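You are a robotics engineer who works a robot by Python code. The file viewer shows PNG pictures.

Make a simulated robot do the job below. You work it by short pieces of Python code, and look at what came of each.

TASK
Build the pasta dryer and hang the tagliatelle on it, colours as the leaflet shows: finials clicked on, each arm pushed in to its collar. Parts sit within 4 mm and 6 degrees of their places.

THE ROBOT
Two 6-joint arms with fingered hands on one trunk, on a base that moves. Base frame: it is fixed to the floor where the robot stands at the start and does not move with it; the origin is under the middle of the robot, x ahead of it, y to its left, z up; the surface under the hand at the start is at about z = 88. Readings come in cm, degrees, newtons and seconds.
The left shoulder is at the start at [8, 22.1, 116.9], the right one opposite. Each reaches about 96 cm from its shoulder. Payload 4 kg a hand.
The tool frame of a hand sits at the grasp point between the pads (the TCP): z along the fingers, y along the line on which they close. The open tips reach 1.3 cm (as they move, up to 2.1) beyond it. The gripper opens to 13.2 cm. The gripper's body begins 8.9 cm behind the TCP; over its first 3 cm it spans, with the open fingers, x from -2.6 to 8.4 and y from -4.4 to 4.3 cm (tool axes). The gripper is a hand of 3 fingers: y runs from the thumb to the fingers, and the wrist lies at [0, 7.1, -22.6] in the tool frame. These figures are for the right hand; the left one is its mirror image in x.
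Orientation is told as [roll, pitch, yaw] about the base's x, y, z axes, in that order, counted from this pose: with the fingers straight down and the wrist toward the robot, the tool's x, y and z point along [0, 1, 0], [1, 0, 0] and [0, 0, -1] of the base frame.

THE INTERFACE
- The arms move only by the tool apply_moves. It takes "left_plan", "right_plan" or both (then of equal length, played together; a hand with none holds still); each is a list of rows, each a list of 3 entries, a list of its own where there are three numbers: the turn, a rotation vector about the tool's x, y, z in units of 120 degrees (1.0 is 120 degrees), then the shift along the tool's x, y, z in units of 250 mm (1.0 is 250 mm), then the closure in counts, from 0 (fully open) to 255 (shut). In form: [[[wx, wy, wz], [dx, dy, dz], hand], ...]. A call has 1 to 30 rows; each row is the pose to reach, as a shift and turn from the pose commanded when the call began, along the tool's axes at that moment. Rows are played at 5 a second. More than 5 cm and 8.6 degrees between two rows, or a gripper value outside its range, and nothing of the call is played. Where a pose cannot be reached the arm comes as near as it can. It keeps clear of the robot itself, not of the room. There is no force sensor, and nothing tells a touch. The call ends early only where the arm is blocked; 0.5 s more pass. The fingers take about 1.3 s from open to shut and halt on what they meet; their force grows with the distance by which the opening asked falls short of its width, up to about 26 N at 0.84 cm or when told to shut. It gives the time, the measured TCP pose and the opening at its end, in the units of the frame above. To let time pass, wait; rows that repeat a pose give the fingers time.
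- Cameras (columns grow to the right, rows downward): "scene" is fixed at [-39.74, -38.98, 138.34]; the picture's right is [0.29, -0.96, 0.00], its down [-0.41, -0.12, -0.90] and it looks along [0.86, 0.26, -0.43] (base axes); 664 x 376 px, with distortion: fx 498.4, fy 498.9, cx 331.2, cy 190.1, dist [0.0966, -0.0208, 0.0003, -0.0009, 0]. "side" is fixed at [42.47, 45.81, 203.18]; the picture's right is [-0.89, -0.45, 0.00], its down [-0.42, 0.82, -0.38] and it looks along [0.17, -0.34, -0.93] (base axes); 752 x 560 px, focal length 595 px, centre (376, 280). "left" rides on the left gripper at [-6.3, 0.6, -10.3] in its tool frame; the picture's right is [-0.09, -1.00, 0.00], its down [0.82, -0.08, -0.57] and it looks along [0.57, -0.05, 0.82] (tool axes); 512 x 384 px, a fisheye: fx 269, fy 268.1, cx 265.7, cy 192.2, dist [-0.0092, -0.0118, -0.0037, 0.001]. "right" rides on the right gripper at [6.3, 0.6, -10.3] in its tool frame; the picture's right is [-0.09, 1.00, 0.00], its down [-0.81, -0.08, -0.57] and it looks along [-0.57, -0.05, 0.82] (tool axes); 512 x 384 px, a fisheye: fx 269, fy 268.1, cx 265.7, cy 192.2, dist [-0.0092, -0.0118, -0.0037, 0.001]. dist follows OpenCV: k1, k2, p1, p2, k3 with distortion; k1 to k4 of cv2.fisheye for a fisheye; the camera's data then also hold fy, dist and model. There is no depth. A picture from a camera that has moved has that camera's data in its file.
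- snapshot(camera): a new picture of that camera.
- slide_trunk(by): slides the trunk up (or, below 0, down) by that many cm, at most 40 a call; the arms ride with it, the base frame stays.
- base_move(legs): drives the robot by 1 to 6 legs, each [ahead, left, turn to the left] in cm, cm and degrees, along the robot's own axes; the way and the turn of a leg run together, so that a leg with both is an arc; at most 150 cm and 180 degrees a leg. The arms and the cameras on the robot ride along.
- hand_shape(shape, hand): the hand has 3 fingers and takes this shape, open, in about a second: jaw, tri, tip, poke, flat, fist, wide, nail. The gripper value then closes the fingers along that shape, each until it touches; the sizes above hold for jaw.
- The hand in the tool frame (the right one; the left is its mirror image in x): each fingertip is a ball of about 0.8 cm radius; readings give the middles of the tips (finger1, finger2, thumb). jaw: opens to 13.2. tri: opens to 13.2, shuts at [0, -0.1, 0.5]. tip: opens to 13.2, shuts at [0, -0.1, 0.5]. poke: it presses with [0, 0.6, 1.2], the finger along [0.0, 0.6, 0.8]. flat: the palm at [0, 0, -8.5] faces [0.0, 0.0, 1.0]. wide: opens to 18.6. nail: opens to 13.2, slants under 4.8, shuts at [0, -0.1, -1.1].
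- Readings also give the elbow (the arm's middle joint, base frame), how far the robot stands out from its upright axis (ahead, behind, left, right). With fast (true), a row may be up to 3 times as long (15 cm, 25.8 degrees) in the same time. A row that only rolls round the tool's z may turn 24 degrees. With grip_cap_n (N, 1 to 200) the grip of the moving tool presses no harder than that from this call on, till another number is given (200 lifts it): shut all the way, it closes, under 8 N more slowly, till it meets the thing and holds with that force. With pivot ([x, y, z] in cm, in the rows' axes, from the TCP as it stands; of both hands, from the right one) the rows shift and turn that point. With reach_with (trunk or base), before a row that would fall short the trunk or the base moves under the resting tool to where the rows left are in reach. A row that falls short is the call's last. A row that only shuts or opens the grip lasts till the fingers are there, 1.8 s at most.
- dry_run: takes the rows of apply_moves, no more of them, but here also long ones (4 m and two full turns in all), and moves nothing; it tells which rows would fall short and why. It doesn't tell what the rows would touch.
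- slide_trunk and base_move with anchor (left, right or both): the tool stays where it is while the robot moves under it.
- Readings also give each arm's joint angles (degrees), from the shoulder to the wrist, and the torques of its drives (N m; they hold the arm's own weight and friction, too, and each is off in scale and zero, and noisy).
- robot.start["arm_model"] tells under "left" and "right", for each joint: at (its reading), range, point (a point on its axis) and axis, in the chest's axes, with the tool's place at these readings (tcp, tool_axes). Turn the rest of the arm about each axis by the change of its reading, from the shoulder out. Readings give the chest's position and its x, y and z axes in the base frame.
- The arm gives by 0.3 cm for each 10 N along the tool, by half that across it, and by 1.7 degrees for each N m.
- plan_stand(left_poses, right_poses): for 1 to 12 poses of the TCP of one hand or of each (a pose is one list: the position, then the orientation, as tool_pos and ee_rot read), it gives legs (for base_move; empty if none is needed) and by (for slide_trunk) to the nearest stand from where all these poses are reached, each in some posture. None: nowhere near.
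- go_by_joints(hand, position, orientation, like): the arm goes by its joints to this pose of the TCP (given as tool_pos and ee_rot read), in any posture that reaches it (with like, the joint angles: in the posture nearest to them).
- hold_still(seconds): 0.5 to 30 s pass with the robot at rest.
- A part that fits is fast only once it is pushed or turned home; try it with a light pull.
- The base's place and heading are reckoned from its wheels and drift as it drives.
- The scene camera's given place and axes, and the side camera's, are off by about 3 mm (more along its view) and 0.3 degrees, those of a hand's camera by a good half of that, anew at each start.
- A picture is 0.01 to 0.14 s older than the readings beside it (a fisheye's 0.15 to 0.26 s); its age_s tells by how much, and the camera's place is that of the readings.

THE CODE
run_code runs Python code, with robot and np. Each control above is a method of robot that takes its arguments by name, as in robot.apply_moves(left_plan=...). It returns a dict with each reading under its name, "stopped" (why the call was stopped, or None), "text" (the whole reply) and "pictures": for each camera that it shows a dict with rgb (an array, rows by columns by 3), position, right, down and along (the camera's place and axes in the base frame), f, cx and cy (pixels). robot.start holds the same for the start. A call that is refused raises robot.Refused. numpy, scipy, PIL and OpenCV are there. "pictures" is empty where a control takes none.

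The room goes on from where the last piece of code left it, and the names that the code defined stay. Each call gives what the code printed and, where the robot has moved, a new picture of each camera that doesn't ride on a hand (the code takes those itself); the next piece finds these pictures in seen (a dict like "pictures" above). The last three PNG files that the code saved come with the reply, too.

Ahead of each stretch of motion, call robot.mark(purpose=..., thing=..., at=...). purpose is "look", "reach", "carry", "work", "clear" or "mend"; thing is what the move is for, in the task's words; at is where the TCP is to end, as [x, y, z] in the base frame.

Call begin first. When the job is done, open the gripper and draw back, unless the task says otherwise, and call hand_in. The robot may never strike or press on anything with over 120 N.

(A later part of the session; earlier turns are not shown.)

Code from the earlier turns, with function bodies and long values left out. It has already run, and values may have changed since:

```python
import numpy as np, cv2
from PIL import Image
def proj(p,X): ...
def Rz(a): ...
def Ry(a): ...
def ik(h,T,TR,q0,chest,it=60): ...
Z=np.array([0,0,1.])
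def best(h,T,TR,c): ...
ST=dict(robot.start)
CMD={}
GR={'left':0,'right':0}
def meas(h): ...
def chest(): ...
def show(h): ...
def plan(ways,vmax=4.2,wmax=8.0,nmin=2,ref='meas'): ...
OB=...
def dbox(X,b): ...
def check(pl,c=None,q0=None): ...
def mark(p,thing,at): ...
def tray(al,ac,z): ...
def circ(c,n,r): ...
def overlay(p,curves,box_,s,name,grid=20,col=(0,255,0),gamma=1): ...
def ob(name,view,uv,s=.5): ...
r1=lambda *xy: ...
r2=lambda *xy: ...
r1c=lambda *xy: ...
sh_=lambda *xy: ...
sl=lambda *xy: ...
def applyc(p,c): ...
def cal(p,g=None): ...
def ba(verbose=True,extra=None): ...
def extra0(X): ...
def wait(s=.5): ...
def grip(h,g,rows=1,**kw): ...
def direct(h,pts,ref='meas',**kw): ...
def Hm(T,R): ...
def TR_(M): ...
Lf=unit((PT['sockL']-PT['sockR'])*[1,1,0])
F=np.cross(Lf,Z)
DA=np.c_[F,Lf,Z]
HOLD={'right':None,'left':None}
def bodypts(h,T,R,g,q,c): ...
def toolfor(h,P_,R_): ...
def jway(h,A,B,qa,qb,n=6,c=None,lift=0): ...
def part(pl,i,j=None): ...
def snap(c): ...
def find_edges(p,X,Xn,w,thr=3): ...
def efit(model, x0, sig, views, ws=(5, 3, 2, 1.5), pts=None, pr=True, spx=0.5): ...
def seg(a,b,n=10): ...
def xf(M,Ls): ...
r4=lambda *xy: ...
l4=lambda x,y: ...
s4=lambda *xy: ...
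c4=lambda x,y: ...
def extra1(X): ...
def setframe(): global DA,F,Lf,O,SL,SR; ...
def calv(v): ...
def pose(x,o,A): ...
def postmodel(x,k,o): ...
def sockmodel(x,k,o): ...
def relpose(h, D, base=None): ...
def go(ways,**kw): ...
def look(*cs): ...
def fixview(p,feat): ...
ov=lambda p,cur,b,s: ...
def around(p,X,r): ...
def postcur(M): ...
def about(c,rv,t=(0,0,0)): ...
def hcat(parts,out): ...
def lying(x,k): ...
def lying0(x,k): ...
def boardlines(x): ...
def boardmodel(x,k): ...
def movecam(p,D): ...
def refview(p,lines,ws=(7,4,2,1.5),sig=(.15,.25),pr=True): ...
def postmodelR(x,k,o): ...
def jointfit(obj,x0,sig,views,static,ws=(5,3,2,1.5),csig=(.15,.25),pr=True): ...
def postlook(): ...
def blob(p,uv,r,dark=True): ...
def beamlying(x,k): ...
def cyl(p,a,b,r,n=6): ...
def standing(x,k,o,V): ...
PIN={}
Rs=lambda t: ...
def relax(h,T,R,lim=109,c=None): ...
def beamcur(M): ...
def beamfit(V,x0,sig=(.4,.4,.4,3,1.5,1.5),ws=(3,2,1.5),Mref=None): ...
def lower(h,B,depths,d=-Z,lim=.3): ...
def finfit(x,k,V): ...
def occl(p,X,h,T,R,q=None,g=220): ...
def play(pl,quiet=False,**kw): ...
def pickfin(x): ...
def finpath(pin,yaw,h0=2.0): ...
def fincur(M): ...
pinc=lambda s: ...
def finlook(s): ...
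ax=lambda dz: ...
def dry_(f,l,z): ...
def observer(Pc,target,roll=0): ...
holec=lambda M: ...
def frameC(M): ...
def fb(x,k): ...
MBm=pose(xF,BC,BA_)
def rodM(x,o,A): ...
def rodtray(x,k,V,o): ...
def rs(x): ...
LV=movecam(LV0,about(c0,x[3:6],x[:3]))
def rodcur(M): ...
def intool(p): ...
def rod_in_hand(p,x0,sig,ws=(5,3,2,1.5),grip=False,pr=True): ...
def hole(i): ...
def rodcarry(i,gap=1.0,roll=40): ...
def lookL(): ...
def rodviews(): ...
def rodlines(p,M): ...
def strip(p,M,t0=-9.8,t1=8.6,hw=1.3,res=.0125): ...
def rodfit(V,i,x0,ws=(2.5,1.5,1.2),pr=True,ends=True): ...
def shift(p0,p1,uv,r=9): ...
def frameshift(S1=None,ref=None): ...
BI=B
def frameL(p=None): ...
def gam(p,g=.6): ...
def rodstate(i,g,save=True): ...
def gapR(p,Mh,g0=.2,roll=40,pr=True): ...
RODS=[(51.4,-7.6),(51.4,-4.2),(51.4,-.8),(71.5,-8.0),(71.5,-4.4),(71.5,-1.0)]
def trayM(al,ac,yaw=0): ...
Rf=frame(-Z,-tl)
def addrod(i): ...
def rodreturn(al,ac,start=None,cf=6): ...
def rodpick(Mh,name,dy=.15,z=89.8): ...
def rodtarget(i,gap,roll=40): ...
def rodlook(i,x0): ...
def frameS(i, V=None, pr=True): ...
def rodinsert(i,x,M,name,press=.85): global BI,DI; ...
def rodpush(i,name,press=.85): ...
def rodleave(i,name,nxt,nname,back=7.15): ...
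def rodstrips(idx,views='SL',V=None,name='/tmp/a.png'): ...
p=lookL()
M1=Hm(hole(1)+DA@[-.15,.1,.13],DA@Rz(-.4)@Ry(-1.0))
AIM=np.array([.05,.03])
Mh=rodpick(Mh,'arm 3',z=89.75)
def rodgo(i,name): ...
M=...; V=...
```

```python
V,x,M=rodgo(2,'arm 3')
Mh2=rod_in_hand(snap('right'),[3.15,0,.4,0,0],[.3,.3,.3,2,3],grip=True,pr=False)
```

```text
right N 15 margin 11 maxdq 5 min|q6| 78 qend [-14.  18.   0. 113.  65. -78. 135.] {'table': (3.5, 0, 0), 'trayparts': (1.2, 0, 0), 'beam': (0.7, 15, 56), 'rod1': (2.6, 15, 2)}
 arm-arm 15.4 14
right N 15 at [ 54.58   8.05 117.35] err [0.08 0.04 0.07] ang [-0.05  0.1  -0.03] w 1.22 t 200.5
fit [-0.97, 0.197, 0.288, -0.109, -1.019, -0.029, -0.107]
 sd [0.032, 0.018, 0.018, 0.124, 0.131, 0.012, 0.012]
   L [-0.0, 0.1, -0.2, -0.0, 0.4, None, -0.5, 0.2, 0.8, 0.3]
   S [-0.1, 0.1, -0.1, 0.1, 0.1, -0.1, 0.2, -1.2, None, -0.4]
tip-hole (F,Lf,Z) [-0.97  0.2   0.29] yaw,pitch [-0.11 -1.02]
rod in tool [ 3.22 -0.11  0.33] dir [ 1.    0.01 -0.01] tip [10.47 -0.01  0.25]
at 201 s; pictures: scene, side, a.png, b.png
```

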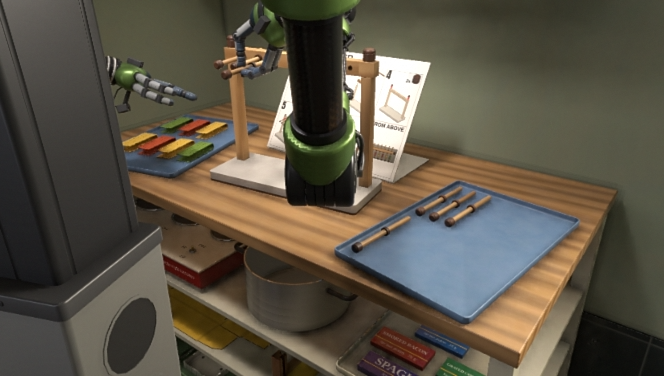

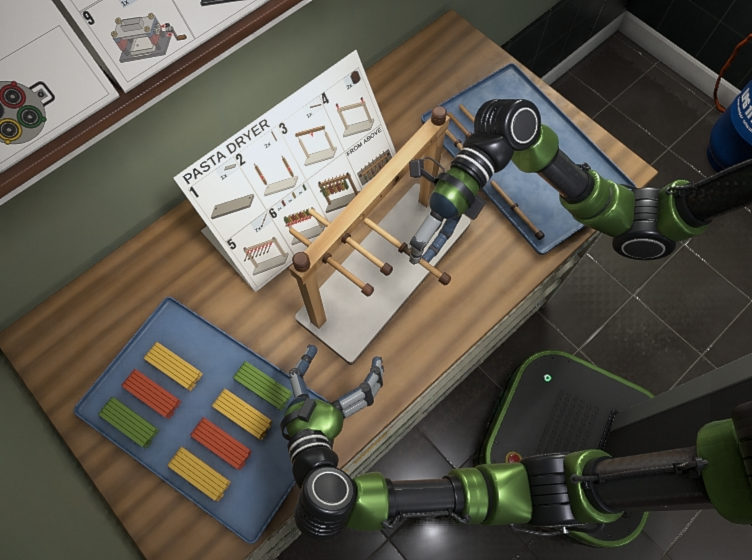

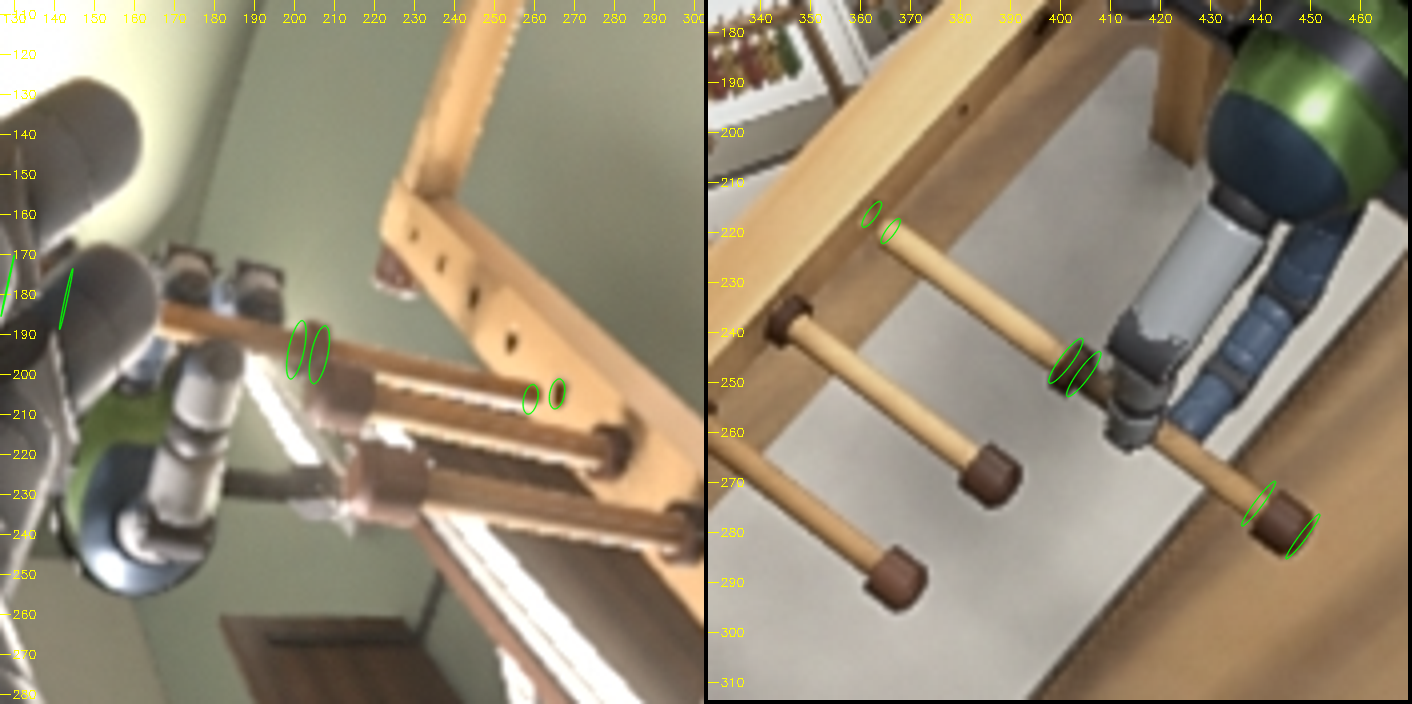

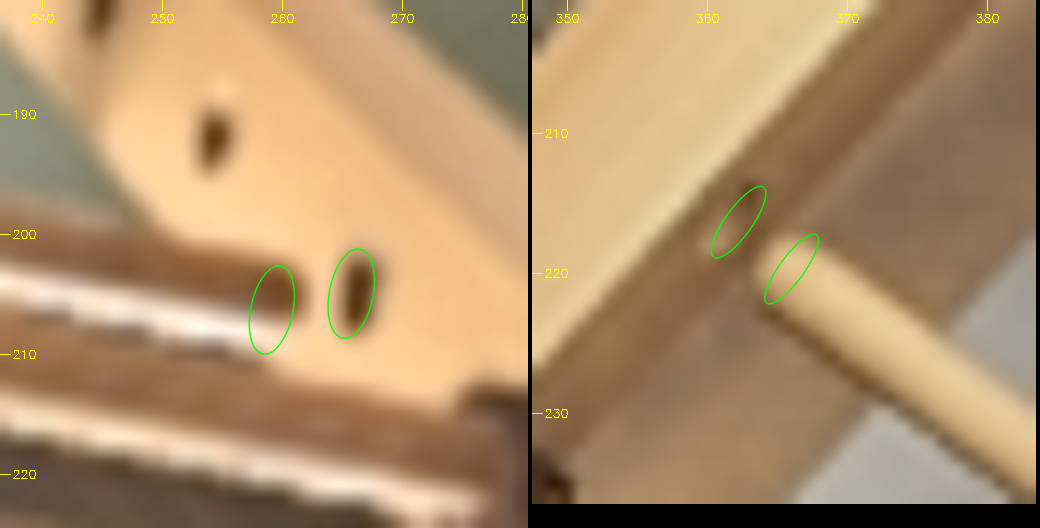

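```python
def rodnear(i,x,name,gap=.5):
    T,R=CMD['right'];T2=T+DA@np.r_[-x[0]-gap,AIM-np.array(x[1:3])]
    mark('carry',name,T2);direct('right',[((T+T2)/2,R),(T2,R)],ref='cmd')
    return rodlook(i,[-gap,AIM[0],AIM[1],x[3],x[4]])
V,x,M=rodnear(2,[-.97,.23,.25,-.1,-1.0],'arm 3')
def tipstrips(V,M,name='/tmp/c.png'):
    Image.fromarray(np.vstack([strip(gam(V[k],.8),M,t0=-5,t1=9.5,hw=1.1,res=.01) for k in 'SL'])).save(name)
tipstrips(V,M)
```

```text
right N 2 at [ 54.93   7.83 117.17] err [0.   0.1  0.11] ang [0.05 0.09 0.07] w 1.19 t 201.8
fit [-0.74, 0.089, 0.224, 0.33, -1.786, -0.039, -0.113]
 sd [0.016, 0.018, 0.018, 0.125, 0.145, 0.011, 0.012]
   L [0.0, -0.2, -0.1, 0.0, -0.5, 0.1, 0.2, -0.1, -0.1, 0.1]
   S [-0.0, 0.1, -0.1, 0.0, 0.1, -0.3, 0.1, None, None, 0.0]
tip-hole (F,Lf,Z) [-0.74  0.09  0.22] yaw,pitch [ 0.33 -1.79]
at 202 s; pictures: scene, side, a.png, b.png, c.png
```

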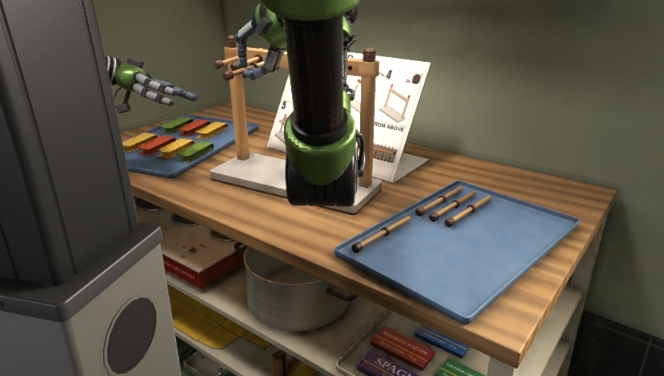

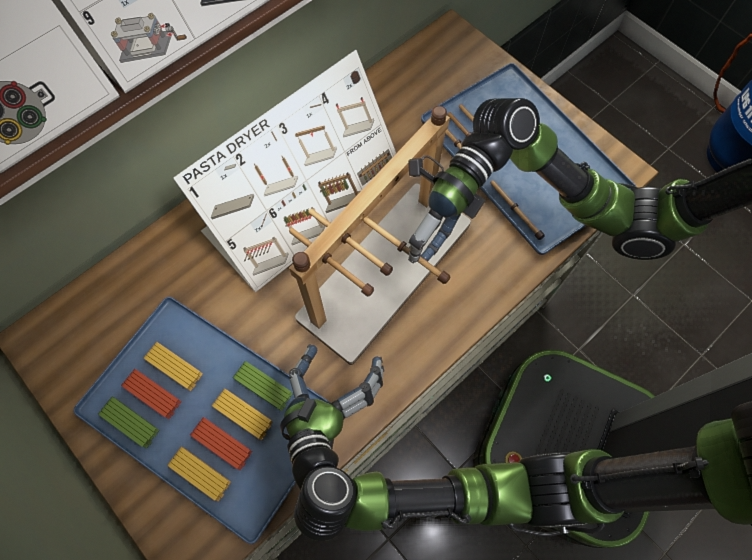

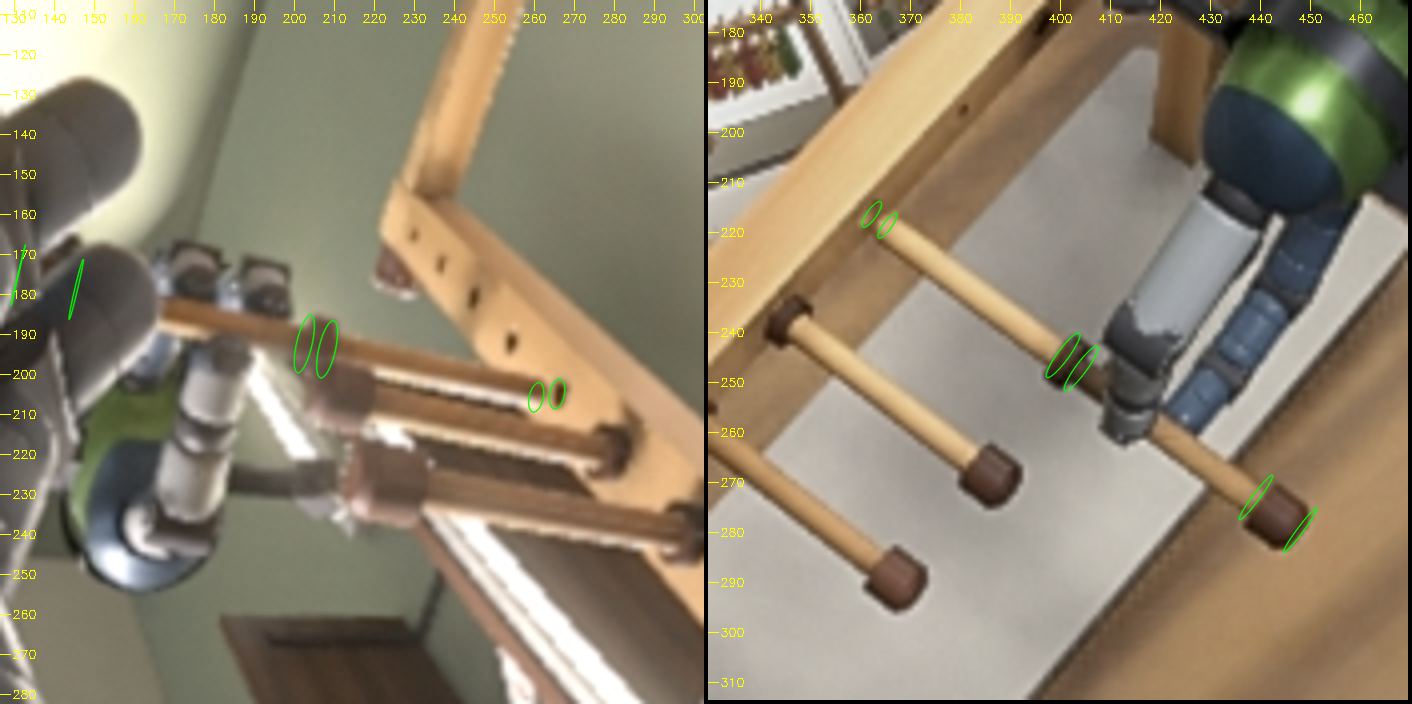

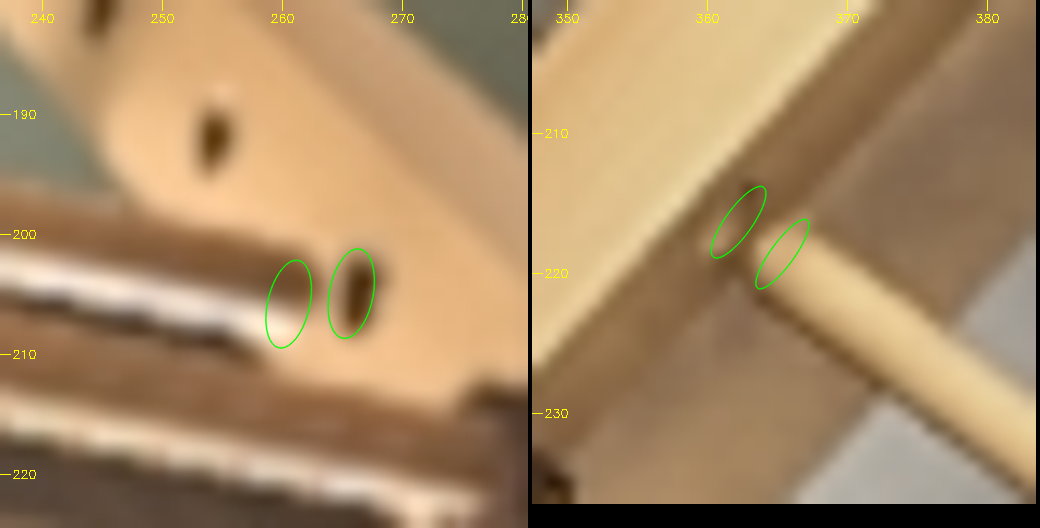

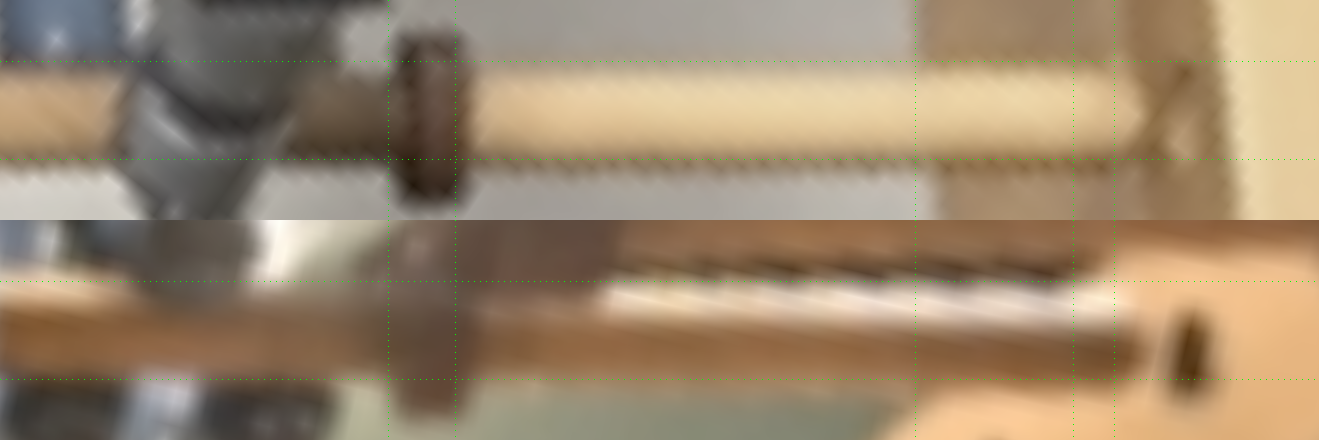

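```python
p=snap('right');Mh3=rod_in_hand(p,[3.15,0,.4,0,0],[.3,.3,.3,2,3],grip=True)
overlay(intool(p),rodcur(Mh3),(100,0,420,330),3,'/tmp/a.png');show('right')
```

```text
fit [3.222, 0.107, -0.331, -0.713, -0.617]
 sd [0.032, 0.007, 0.076, 0.073, 0.353]
   R [0.1, -0.1, 0.7, -0.0, -0.0, 0.1, 0.2, -0.0, 0.1, -0.2, -0.0]
rod in tool [ 3.22 -0.11  0.33] dir [ 1.    0.01 -0.01] tip [10.47 -0.02  0.25]
right t 201.8 pos [54.93, 7.83, 117.17] rot [1.8, 40.0, -100.3] w 1.19 q [-13.8, 18.1, 0.0, 112.9, 65.3, -78.1, 134.3] 
   tips [[1.22, 1.0, 0.37], [-1.15, 1.02, 0.41], [0.0, -0.92, 0.22]] tq [-0.19, 15.61, -0.49, 5.15, 0.71, 0.6, -0.1]
at 202 s; pictures: a.png
```

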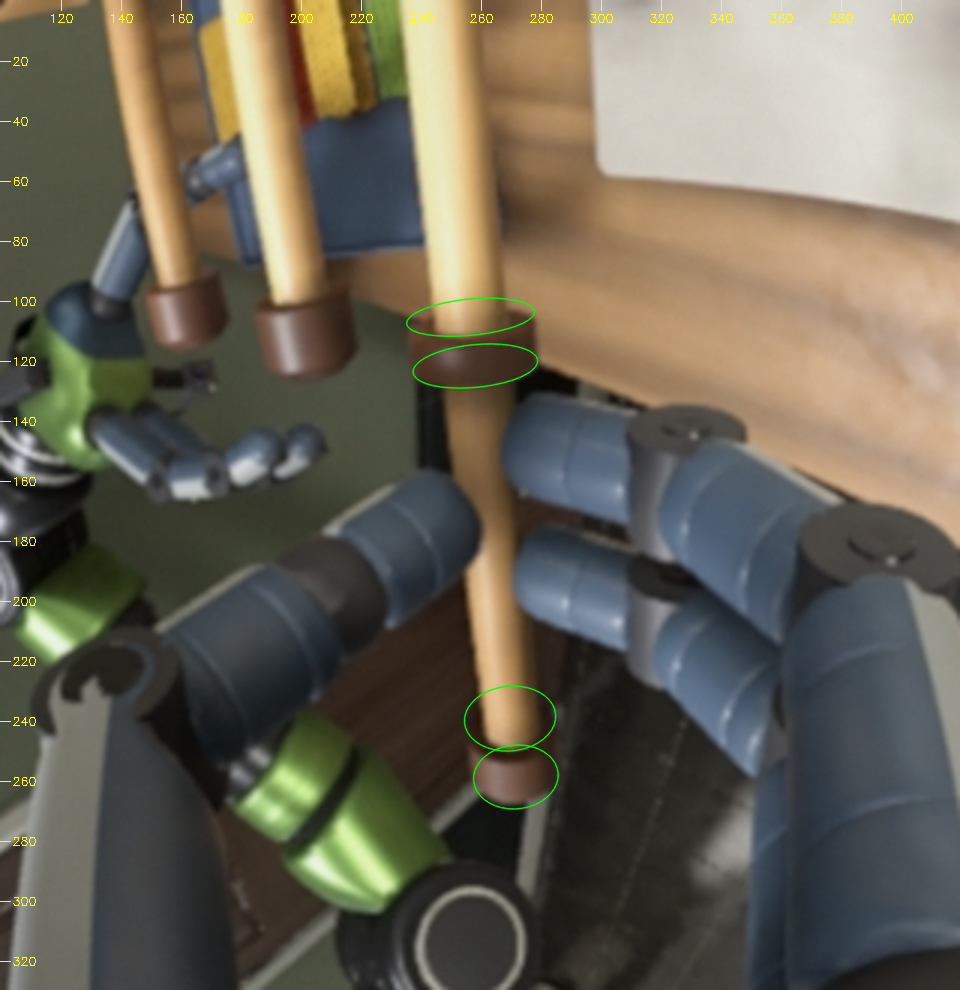

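```python
HOLD['right']=Mh3
def rodinsert(i,x,name,press=.85):
    global BI,DI
    T,R=CMD['right'];DI=(DA@Rz(.7*x[3])@Ry(.7*x[4]))[:,0]
    BI=(T+DA@np.r_[-x[0],AIM-np.array(x[1:3])],R)   # tip at the face
    mark('work',name,BI[0]+7.1*DI)
    direct('right',[(BI[0]-min(.6,-x[0]-.1)*DI,R),(BI[0]-.3*DI,R),(BI[0]+.15*DI,R),(BI[0]+.6*DI,R)],ref='cmd')
    s=frameS(i)
    if not s or max(np.abs(s))>.25: print('CHECK');return False
    return rodpush(i,name,press)
rodinsert(2,[-.68,.15,.2,.1,-1.3],'arm 3')
```

```text
right N 4 at [ 56.01   7.47 116.9 ] err [-0.15  0.1  -0.  ] ang [-0.04  0.18  0.13] w 1.18 t 202.9
  frame L/R [(0.57, 0.98), (0.62, 0.97)]
CHECK
at 203 s; pictures: scene, side
```

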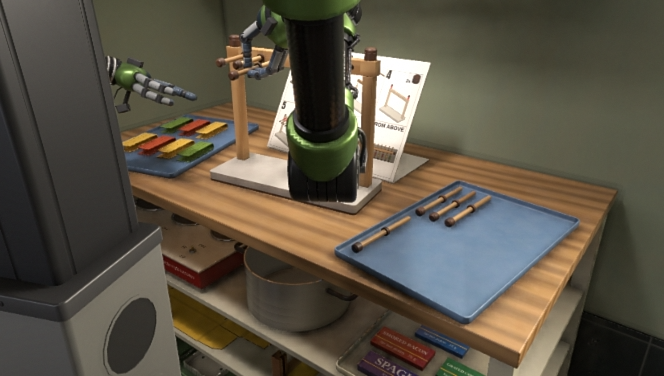

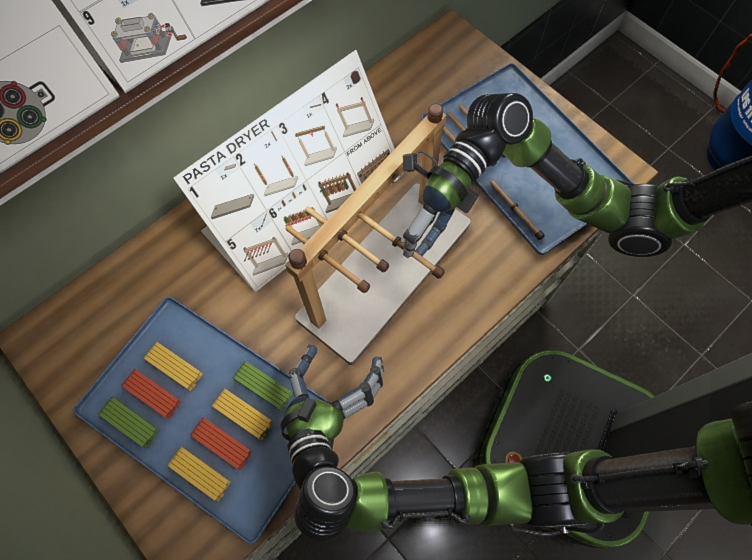

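```python
V=rodviews();x,M=rodfit(V,2,[.45,.05,.03,.1,-1.3])
h2=hole(2)+.58*F
c=[circ(h2,F,.5),circ(hole(3)+.59*F,F,.5),circ(hole(4)+.6*F,F,.5)]
hcat([(ov(gam(V['L'],.8),c,around(V['L'],h2-F,24),14)),(ov(V['S'],c,around(V['S'],h2-F,24),14))],'/tmp/b.png')
M0=Hm(h2-7.25*F,DA)
Image.fromarray(np.vstack([strip(gam(V[k],.8),M0,t0=-5,t1=9.5,hw=1.1,res=.01) for k in 'SL'])).save('/tmp/c.png')
```

```text
fit [0.503, -0.192, -0.084, -0.076, -1.203, 0.015, -0.071]
 sd [0.022, 0.023, 0.019, 0.178, 0.129, 0.01, 0.018]
   L [-0.5, 0.0, 0.2, 0.0, 0.0, -0.1, 0.2, -0.3, 0.7, -0.3]
   S [-0.4, 0.3, -0.2, 0.3, 0.3, -1.0, 0.3, -0.8, 0.7, 0.1]
tip-hole (F,Lf,Z) [ 0.5  -0.19 -0.08] yaw,pitch [-0.08 -1.2 ]
at 203 s; pictures: b.png, c.png
```

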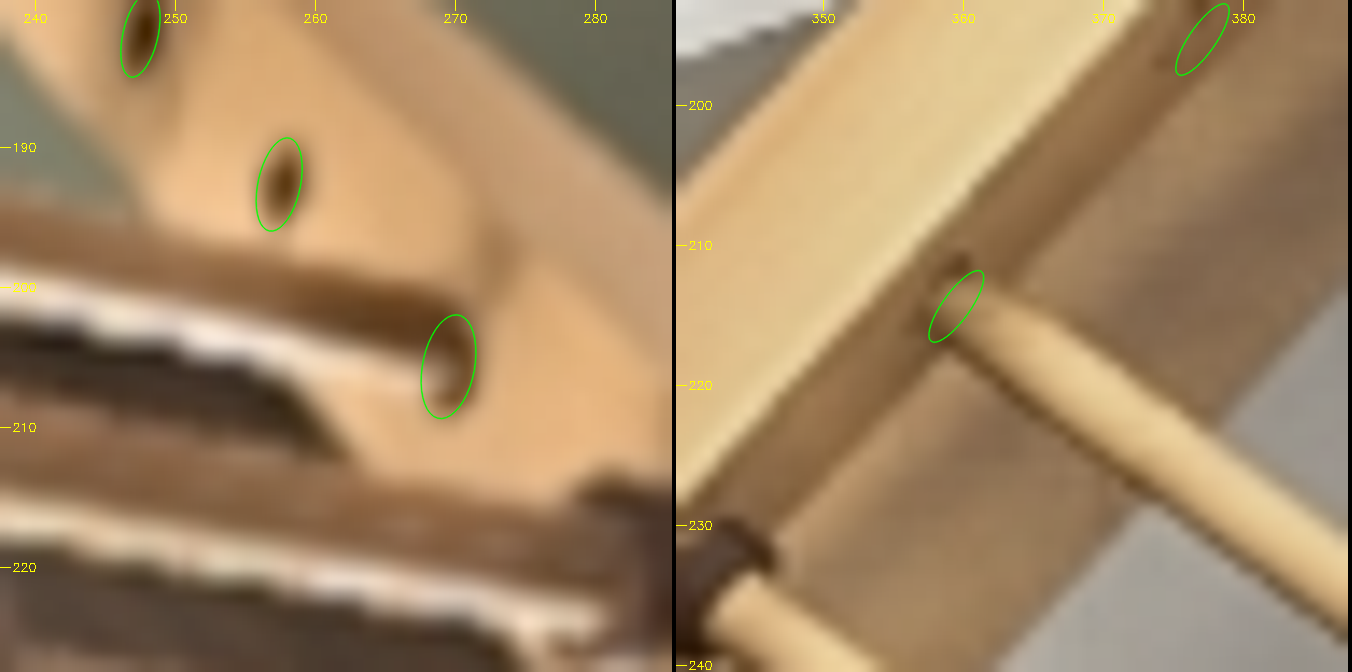

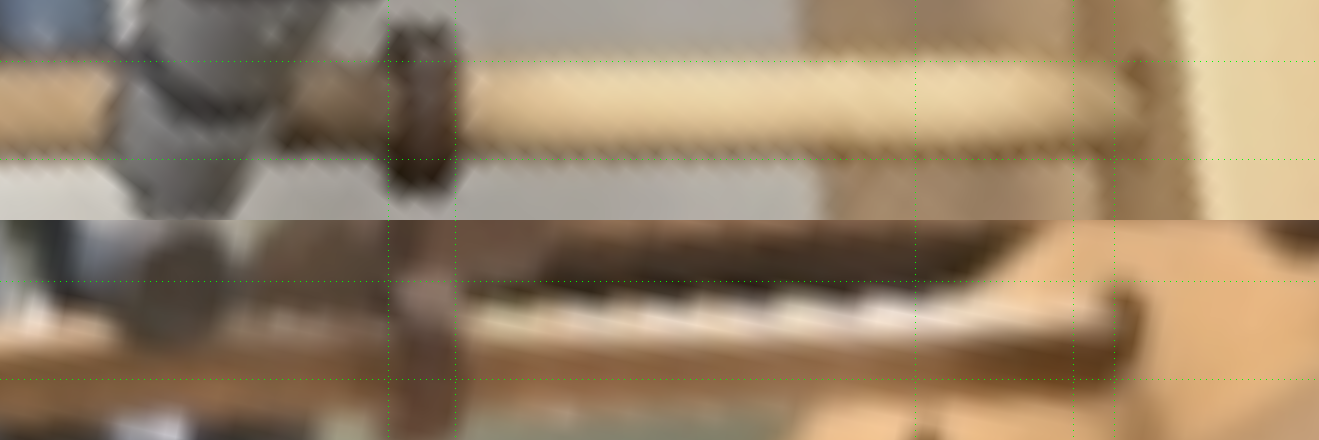

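```python
BI=(BI[0]+.17*Z+.05*Lf,BI[1]);R=BI[1]
mark('mend','arm 3',BI[0]+.6*DI)
direct('right',[(BI[0]+.35*DI,R),(BI[0]+.35*DI,R),(BI[0]+.7*DI,R)],ref='cmd')
s=frameS(2)
V=rodviews();h2=hole(2)+np.mean(s)*F;M0=Hm(h2-7.25*F,DA)
Image.fromarray(np.vstack([strip(gam(V[k],.8),M0,t0=-5,t1=9.5,hw=1.1,res=.01) for k in 'SL'])).save('/tmp/c.png')
```

```text
right N 3 at [ 56.09   7.34 117.13] err [-0.18 -0.06  0.05] ang [-0.04  0.18  0.03] w 1.18 t 204.0
  frame L/R [(0.98, 0.97), (0.93, 0.92)]
at 204 s; pictures: scene, side, c.png
```

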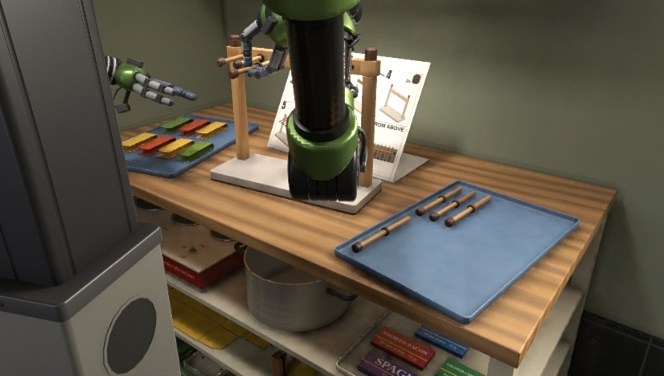

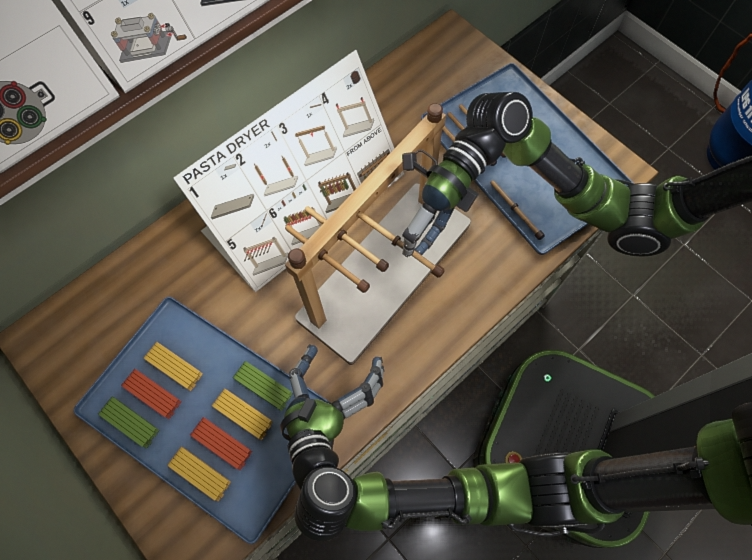

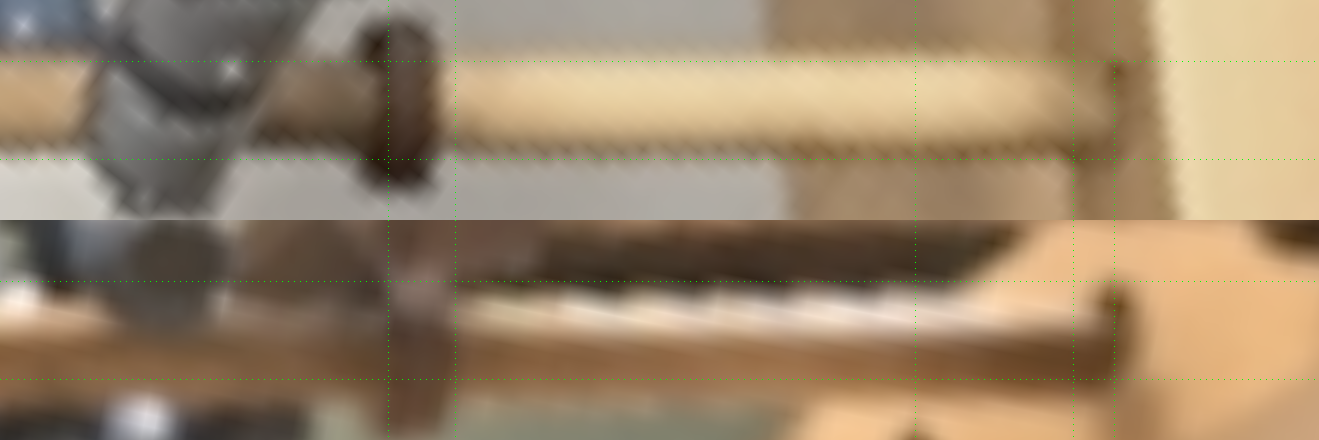

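```python
mark('mend','arm 3',BI[0]-.55*DI)
direct('right',[(BI[0]+.1*DI,R),(BI[0]-.55*DI,R),(BI[0]-.55*DI,R)],ref='cmd')
def holestrips(i,V,s=0,name='/tmp/c.png'):
    M0=Hm(hole(i)+s*F-7.25*F,DA)
    Image.fromarray(np.vstack([strip(gam(V[k],.8),M0,t0=-3,t1=9.5,hw=1.1,res=.008) for k in 'SL'])).save(name)
s=frameS(2);V,x,M=rodlook(2,[-.6,0,.05,0,-1.2]);holestrips(2,V)
```

```text
right N 3 at [ 55.01   7.58 117.11] err [-0.03 -0.08  0.05] ang [-0.18 -0.03 -0.06] w 1.17 t 204.9
  frame L/R [(0.25, 0.99), (0.23, 0.98)]
fit [-0.47, -0.183, 0.095, 0.344, -1.305, -0.001, -0.113]
 sd [0.024, 0.019, 0.024, 0.139, 0.184, 0.014, 0.012]
   L [-0.5, 0.0, 0.5, -0.0, None, 0.0, None, -0.1, -0.1, 0.4]
   S [-0.1, 0.1, -0.1, 0.1, 0.2, -0.3, 0.1, -1.4, None, -0.3]
tip-hole (F,Lf,Z) [-0.47 -0.18  0.09] yaw,pitch [ 0.34 -1.31]
at 205 s; pictures: scene, side, a.png, b.png, c.png
```

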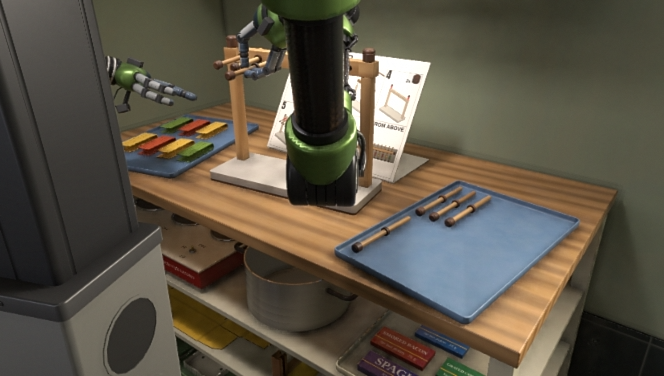

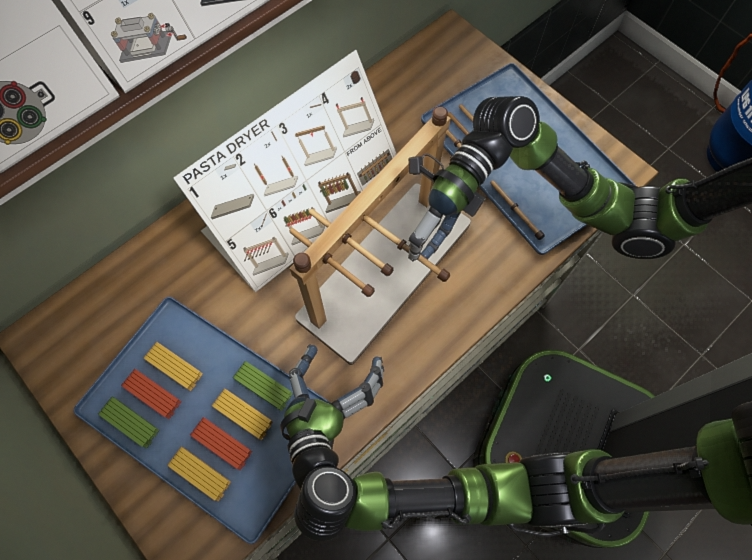

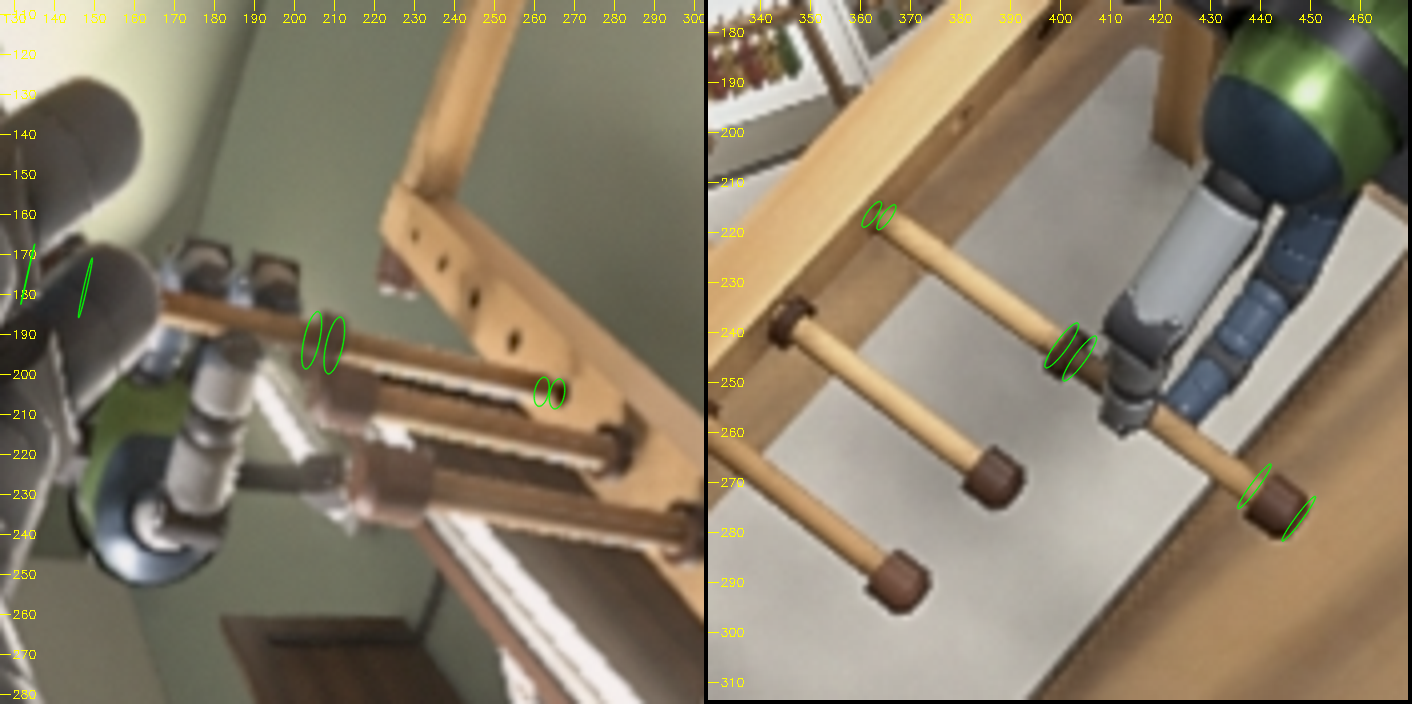

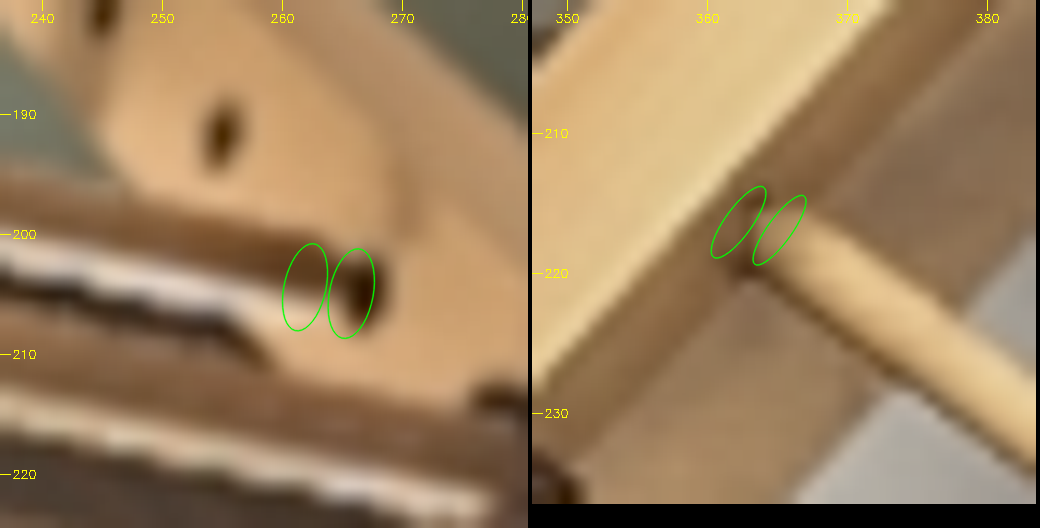

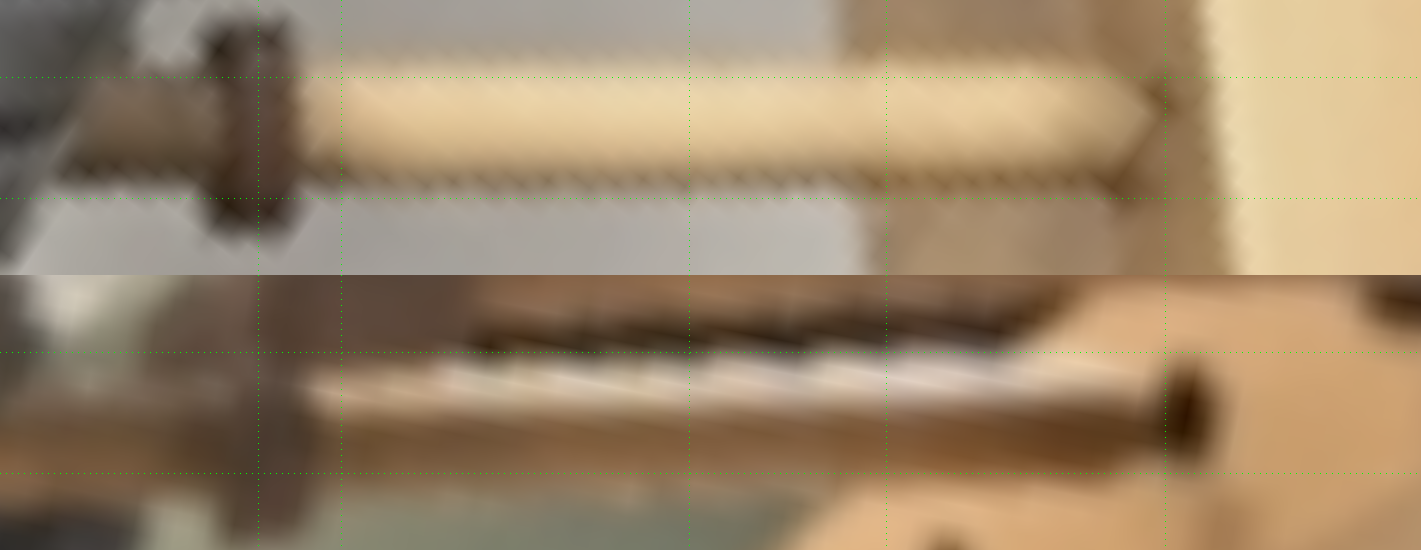

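```python
frameshift(V['S'])
BI=(BI[0]+.1*Lf,BI[1]);R=BI[1]
mark('work','arm 3',BI[0]+7.1*DI)
direct('right',[(BI[0]-.45*DI,R),(BI[0]-.2*DI,R),(BI[0]+.15*DI,R),(BI[0]+.6*DI,R)],ref='cmd')
s=frameS(2);V=rodviews();fs=frameshift(V['S']);holestrips(2,V)
```

```text
finial L [-0.2 -0. ] 0.96 finial R [-0.19 -0.02] 0.95
right N 4 at [ 56.15   7.37 117.11] err [-0.04 -0.15  0.04] ang [0.06 0.16 0.03] w 1.17 t 206.3
  frame L/R [(0.11, 0.99), (0.05, 0.87)]
 finial L [-0.01 -0.01] 0.99 finial R [-0.02  0.01] 0.99
at 206 s; pictures: scene, side, c.png
```

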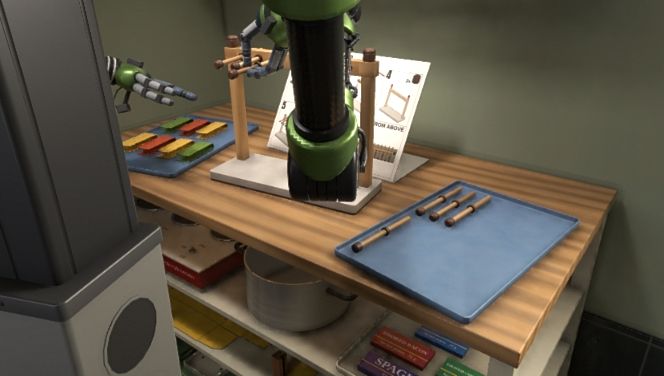

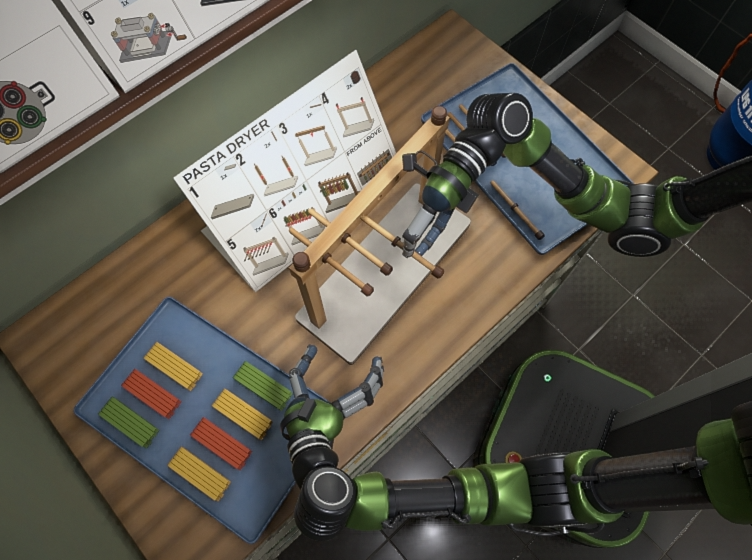

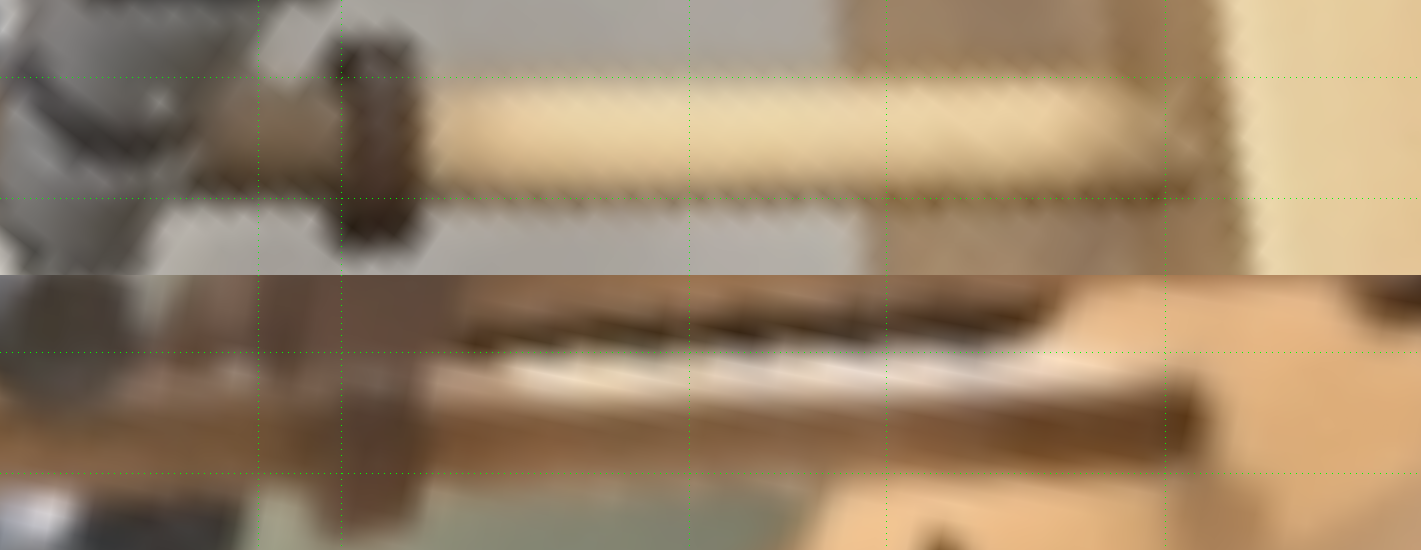

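```python
VIN=V
rodpush(2,'arm 3',press=.85)
fs=frameshift()
```

```text
right N 9 at [ 63.33   5.9  117.25] err [-0.05 -0.12  0.06] ang [ 0.22 -0.1   0.14] w 1.16 t 208.4
  frame L/R [(0.8, 0.97), (0.5, 0.74)]
  gap [-0.1   1.31 -1.33 -0.04]
 finial L [0.75 0.04] 0.94 finial R [-0.87 -0.36] 0.67
at 208 s; pictures: scene, side, a.png
```

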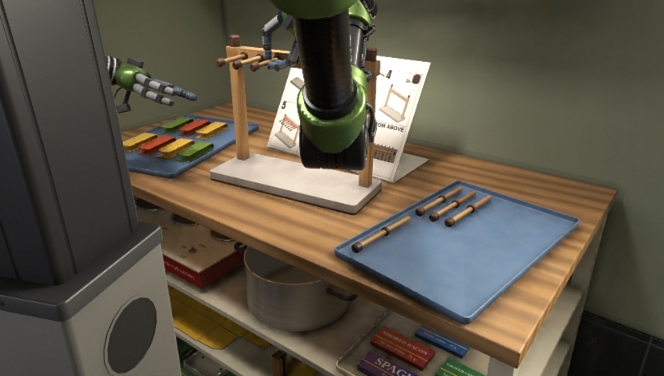

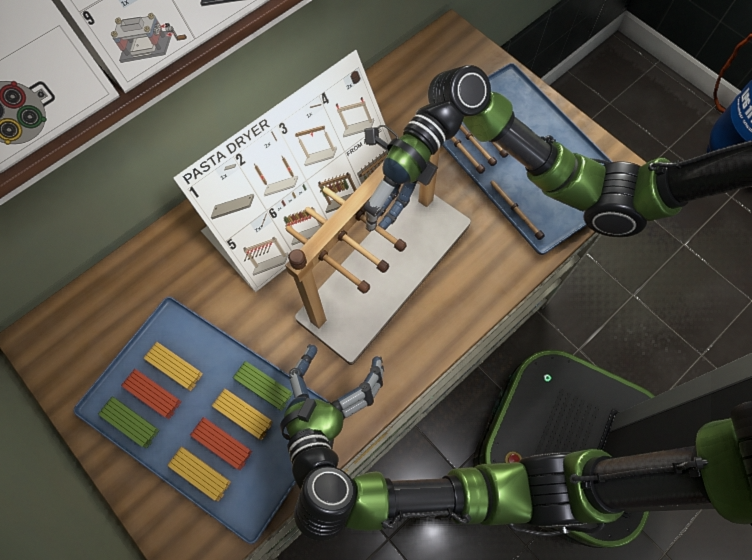

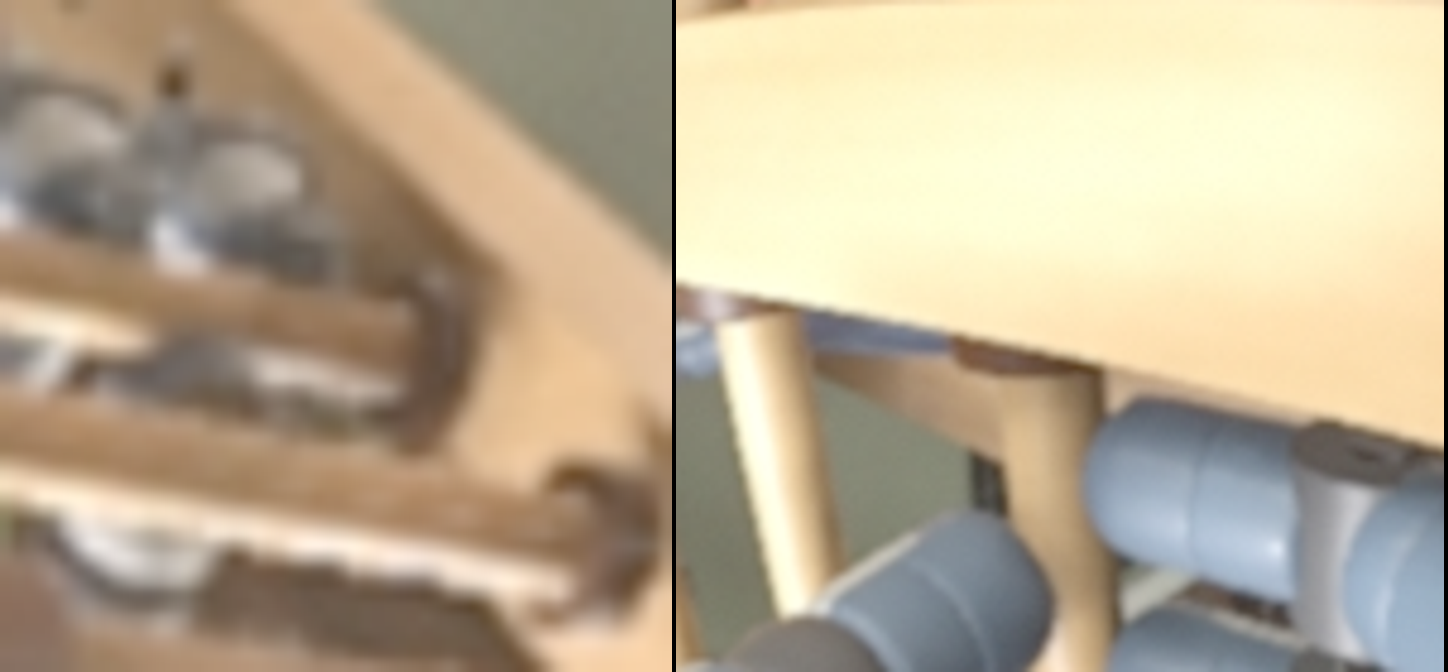

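```python
sv=(CMD['right'],GR['right'],HOLD['right'])
GR['right']=222;HOLD['right']=None
pl=rodreturn(*RODS[3],cf=7.5);check(pl)
CMD['right'],GR['right'],HOLD['right']=sv
```

```text
right N 18 margin 10 maxdq 6 min|q6| 78 qend [  26.   21.    0.   84.   41. -101.  101.] {'table': (4.9, 18, 0), 'trayparts': (2.7, 18, 0), 'postR': (0.4, 9, 21), 'beam': (-0.1, 0, 3), 'finR': (-0.1, 9, 21), 'rod1': (1.6, 0, 2)}
 arm-arm 19.7 0
at 208 s; pictures: none, as the robot has not moved
```

```python
def clear(pl,keys,i0=0,i1=None,c=None):
    c=c or chest();m=(99,)
    for h in pl:
        q=np.array(ST[h+'_joint angles'],float);N=len(pl[h])
        for i,(T,R,g) in enumerate(pl[h]):
            q,e=ik(h,T,R,q,c)
            if e>.3: return (-9,'ik',i)
            if i<i0 or (i1 is not None and i>N+i1): continue
            X,r=bodypts(h,T,R,g,q,c)
            for k in keys:
                d=(dbox(X,OB[k])-r);
                if d.min()<m[0]: m=(round(float(d.min()),1),k,i,int(d.argmin()))
    return m
def rodreturn(al,ac,start=None,cf=6,cl=0):
    T,R=start or CMD['right'];H=(tray(al-2.9,ac,94.2),Rf)
    A=(T-3.2*R[:,2]-.5*F,R);A2=(A[0]-1.5*R[:,2]-2.5*F-1*Lf,R);B1=(H[0]+2.5*Z,relax('right',H[0]+2.5*Z,Rf))
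    way=[A+(222,1.5),A2]
    for k,(T_,R_) in enumerate(jway('right',A2,B1,best('right',*A2,chest()),best('right',*B1,chest()),6)):
        t=(k+1)/6;T2=T_+np.sin(np.pi*t)*(-cf*F+2*Z-cl*Lf);way.append((T2,relax('right',T2,R_)))
    return plan({'right':way+[H+(None,1.4)]},ref='cmd',vmax=4.0,wmax=7)
sv=(CMD['right'],GR['right'],HOLD['right'])
GR['right']=222;HOLD['right']=None;CMD['right']=(BI[0]+7.15*DI,BI[1])
for cf,cl in [(9,0),(11,0),(13,0),(9,3),(11,3)]:
    pl=rodreturn(*RODS[3],cf=cf,cl=cl);print(cf,cl,len(pl['right']),clear(pl,['postR','finR','beam'],3))
CMD['right'],GR['right'],HOLD['right']=sv
```

```text
9 0 20 (0.4, 'finR', 9, 27)
11 0 20 (1.1, 'finR', 9, 27)
13 0 20 (2.6, 'beam', 3, 0)
9 3 20 (1.5, 'finR', 7, 31)
11 3 20 (2.1, 'finR', 7, 31)
at 208 s; pictures: none, as the robot has not moved
```

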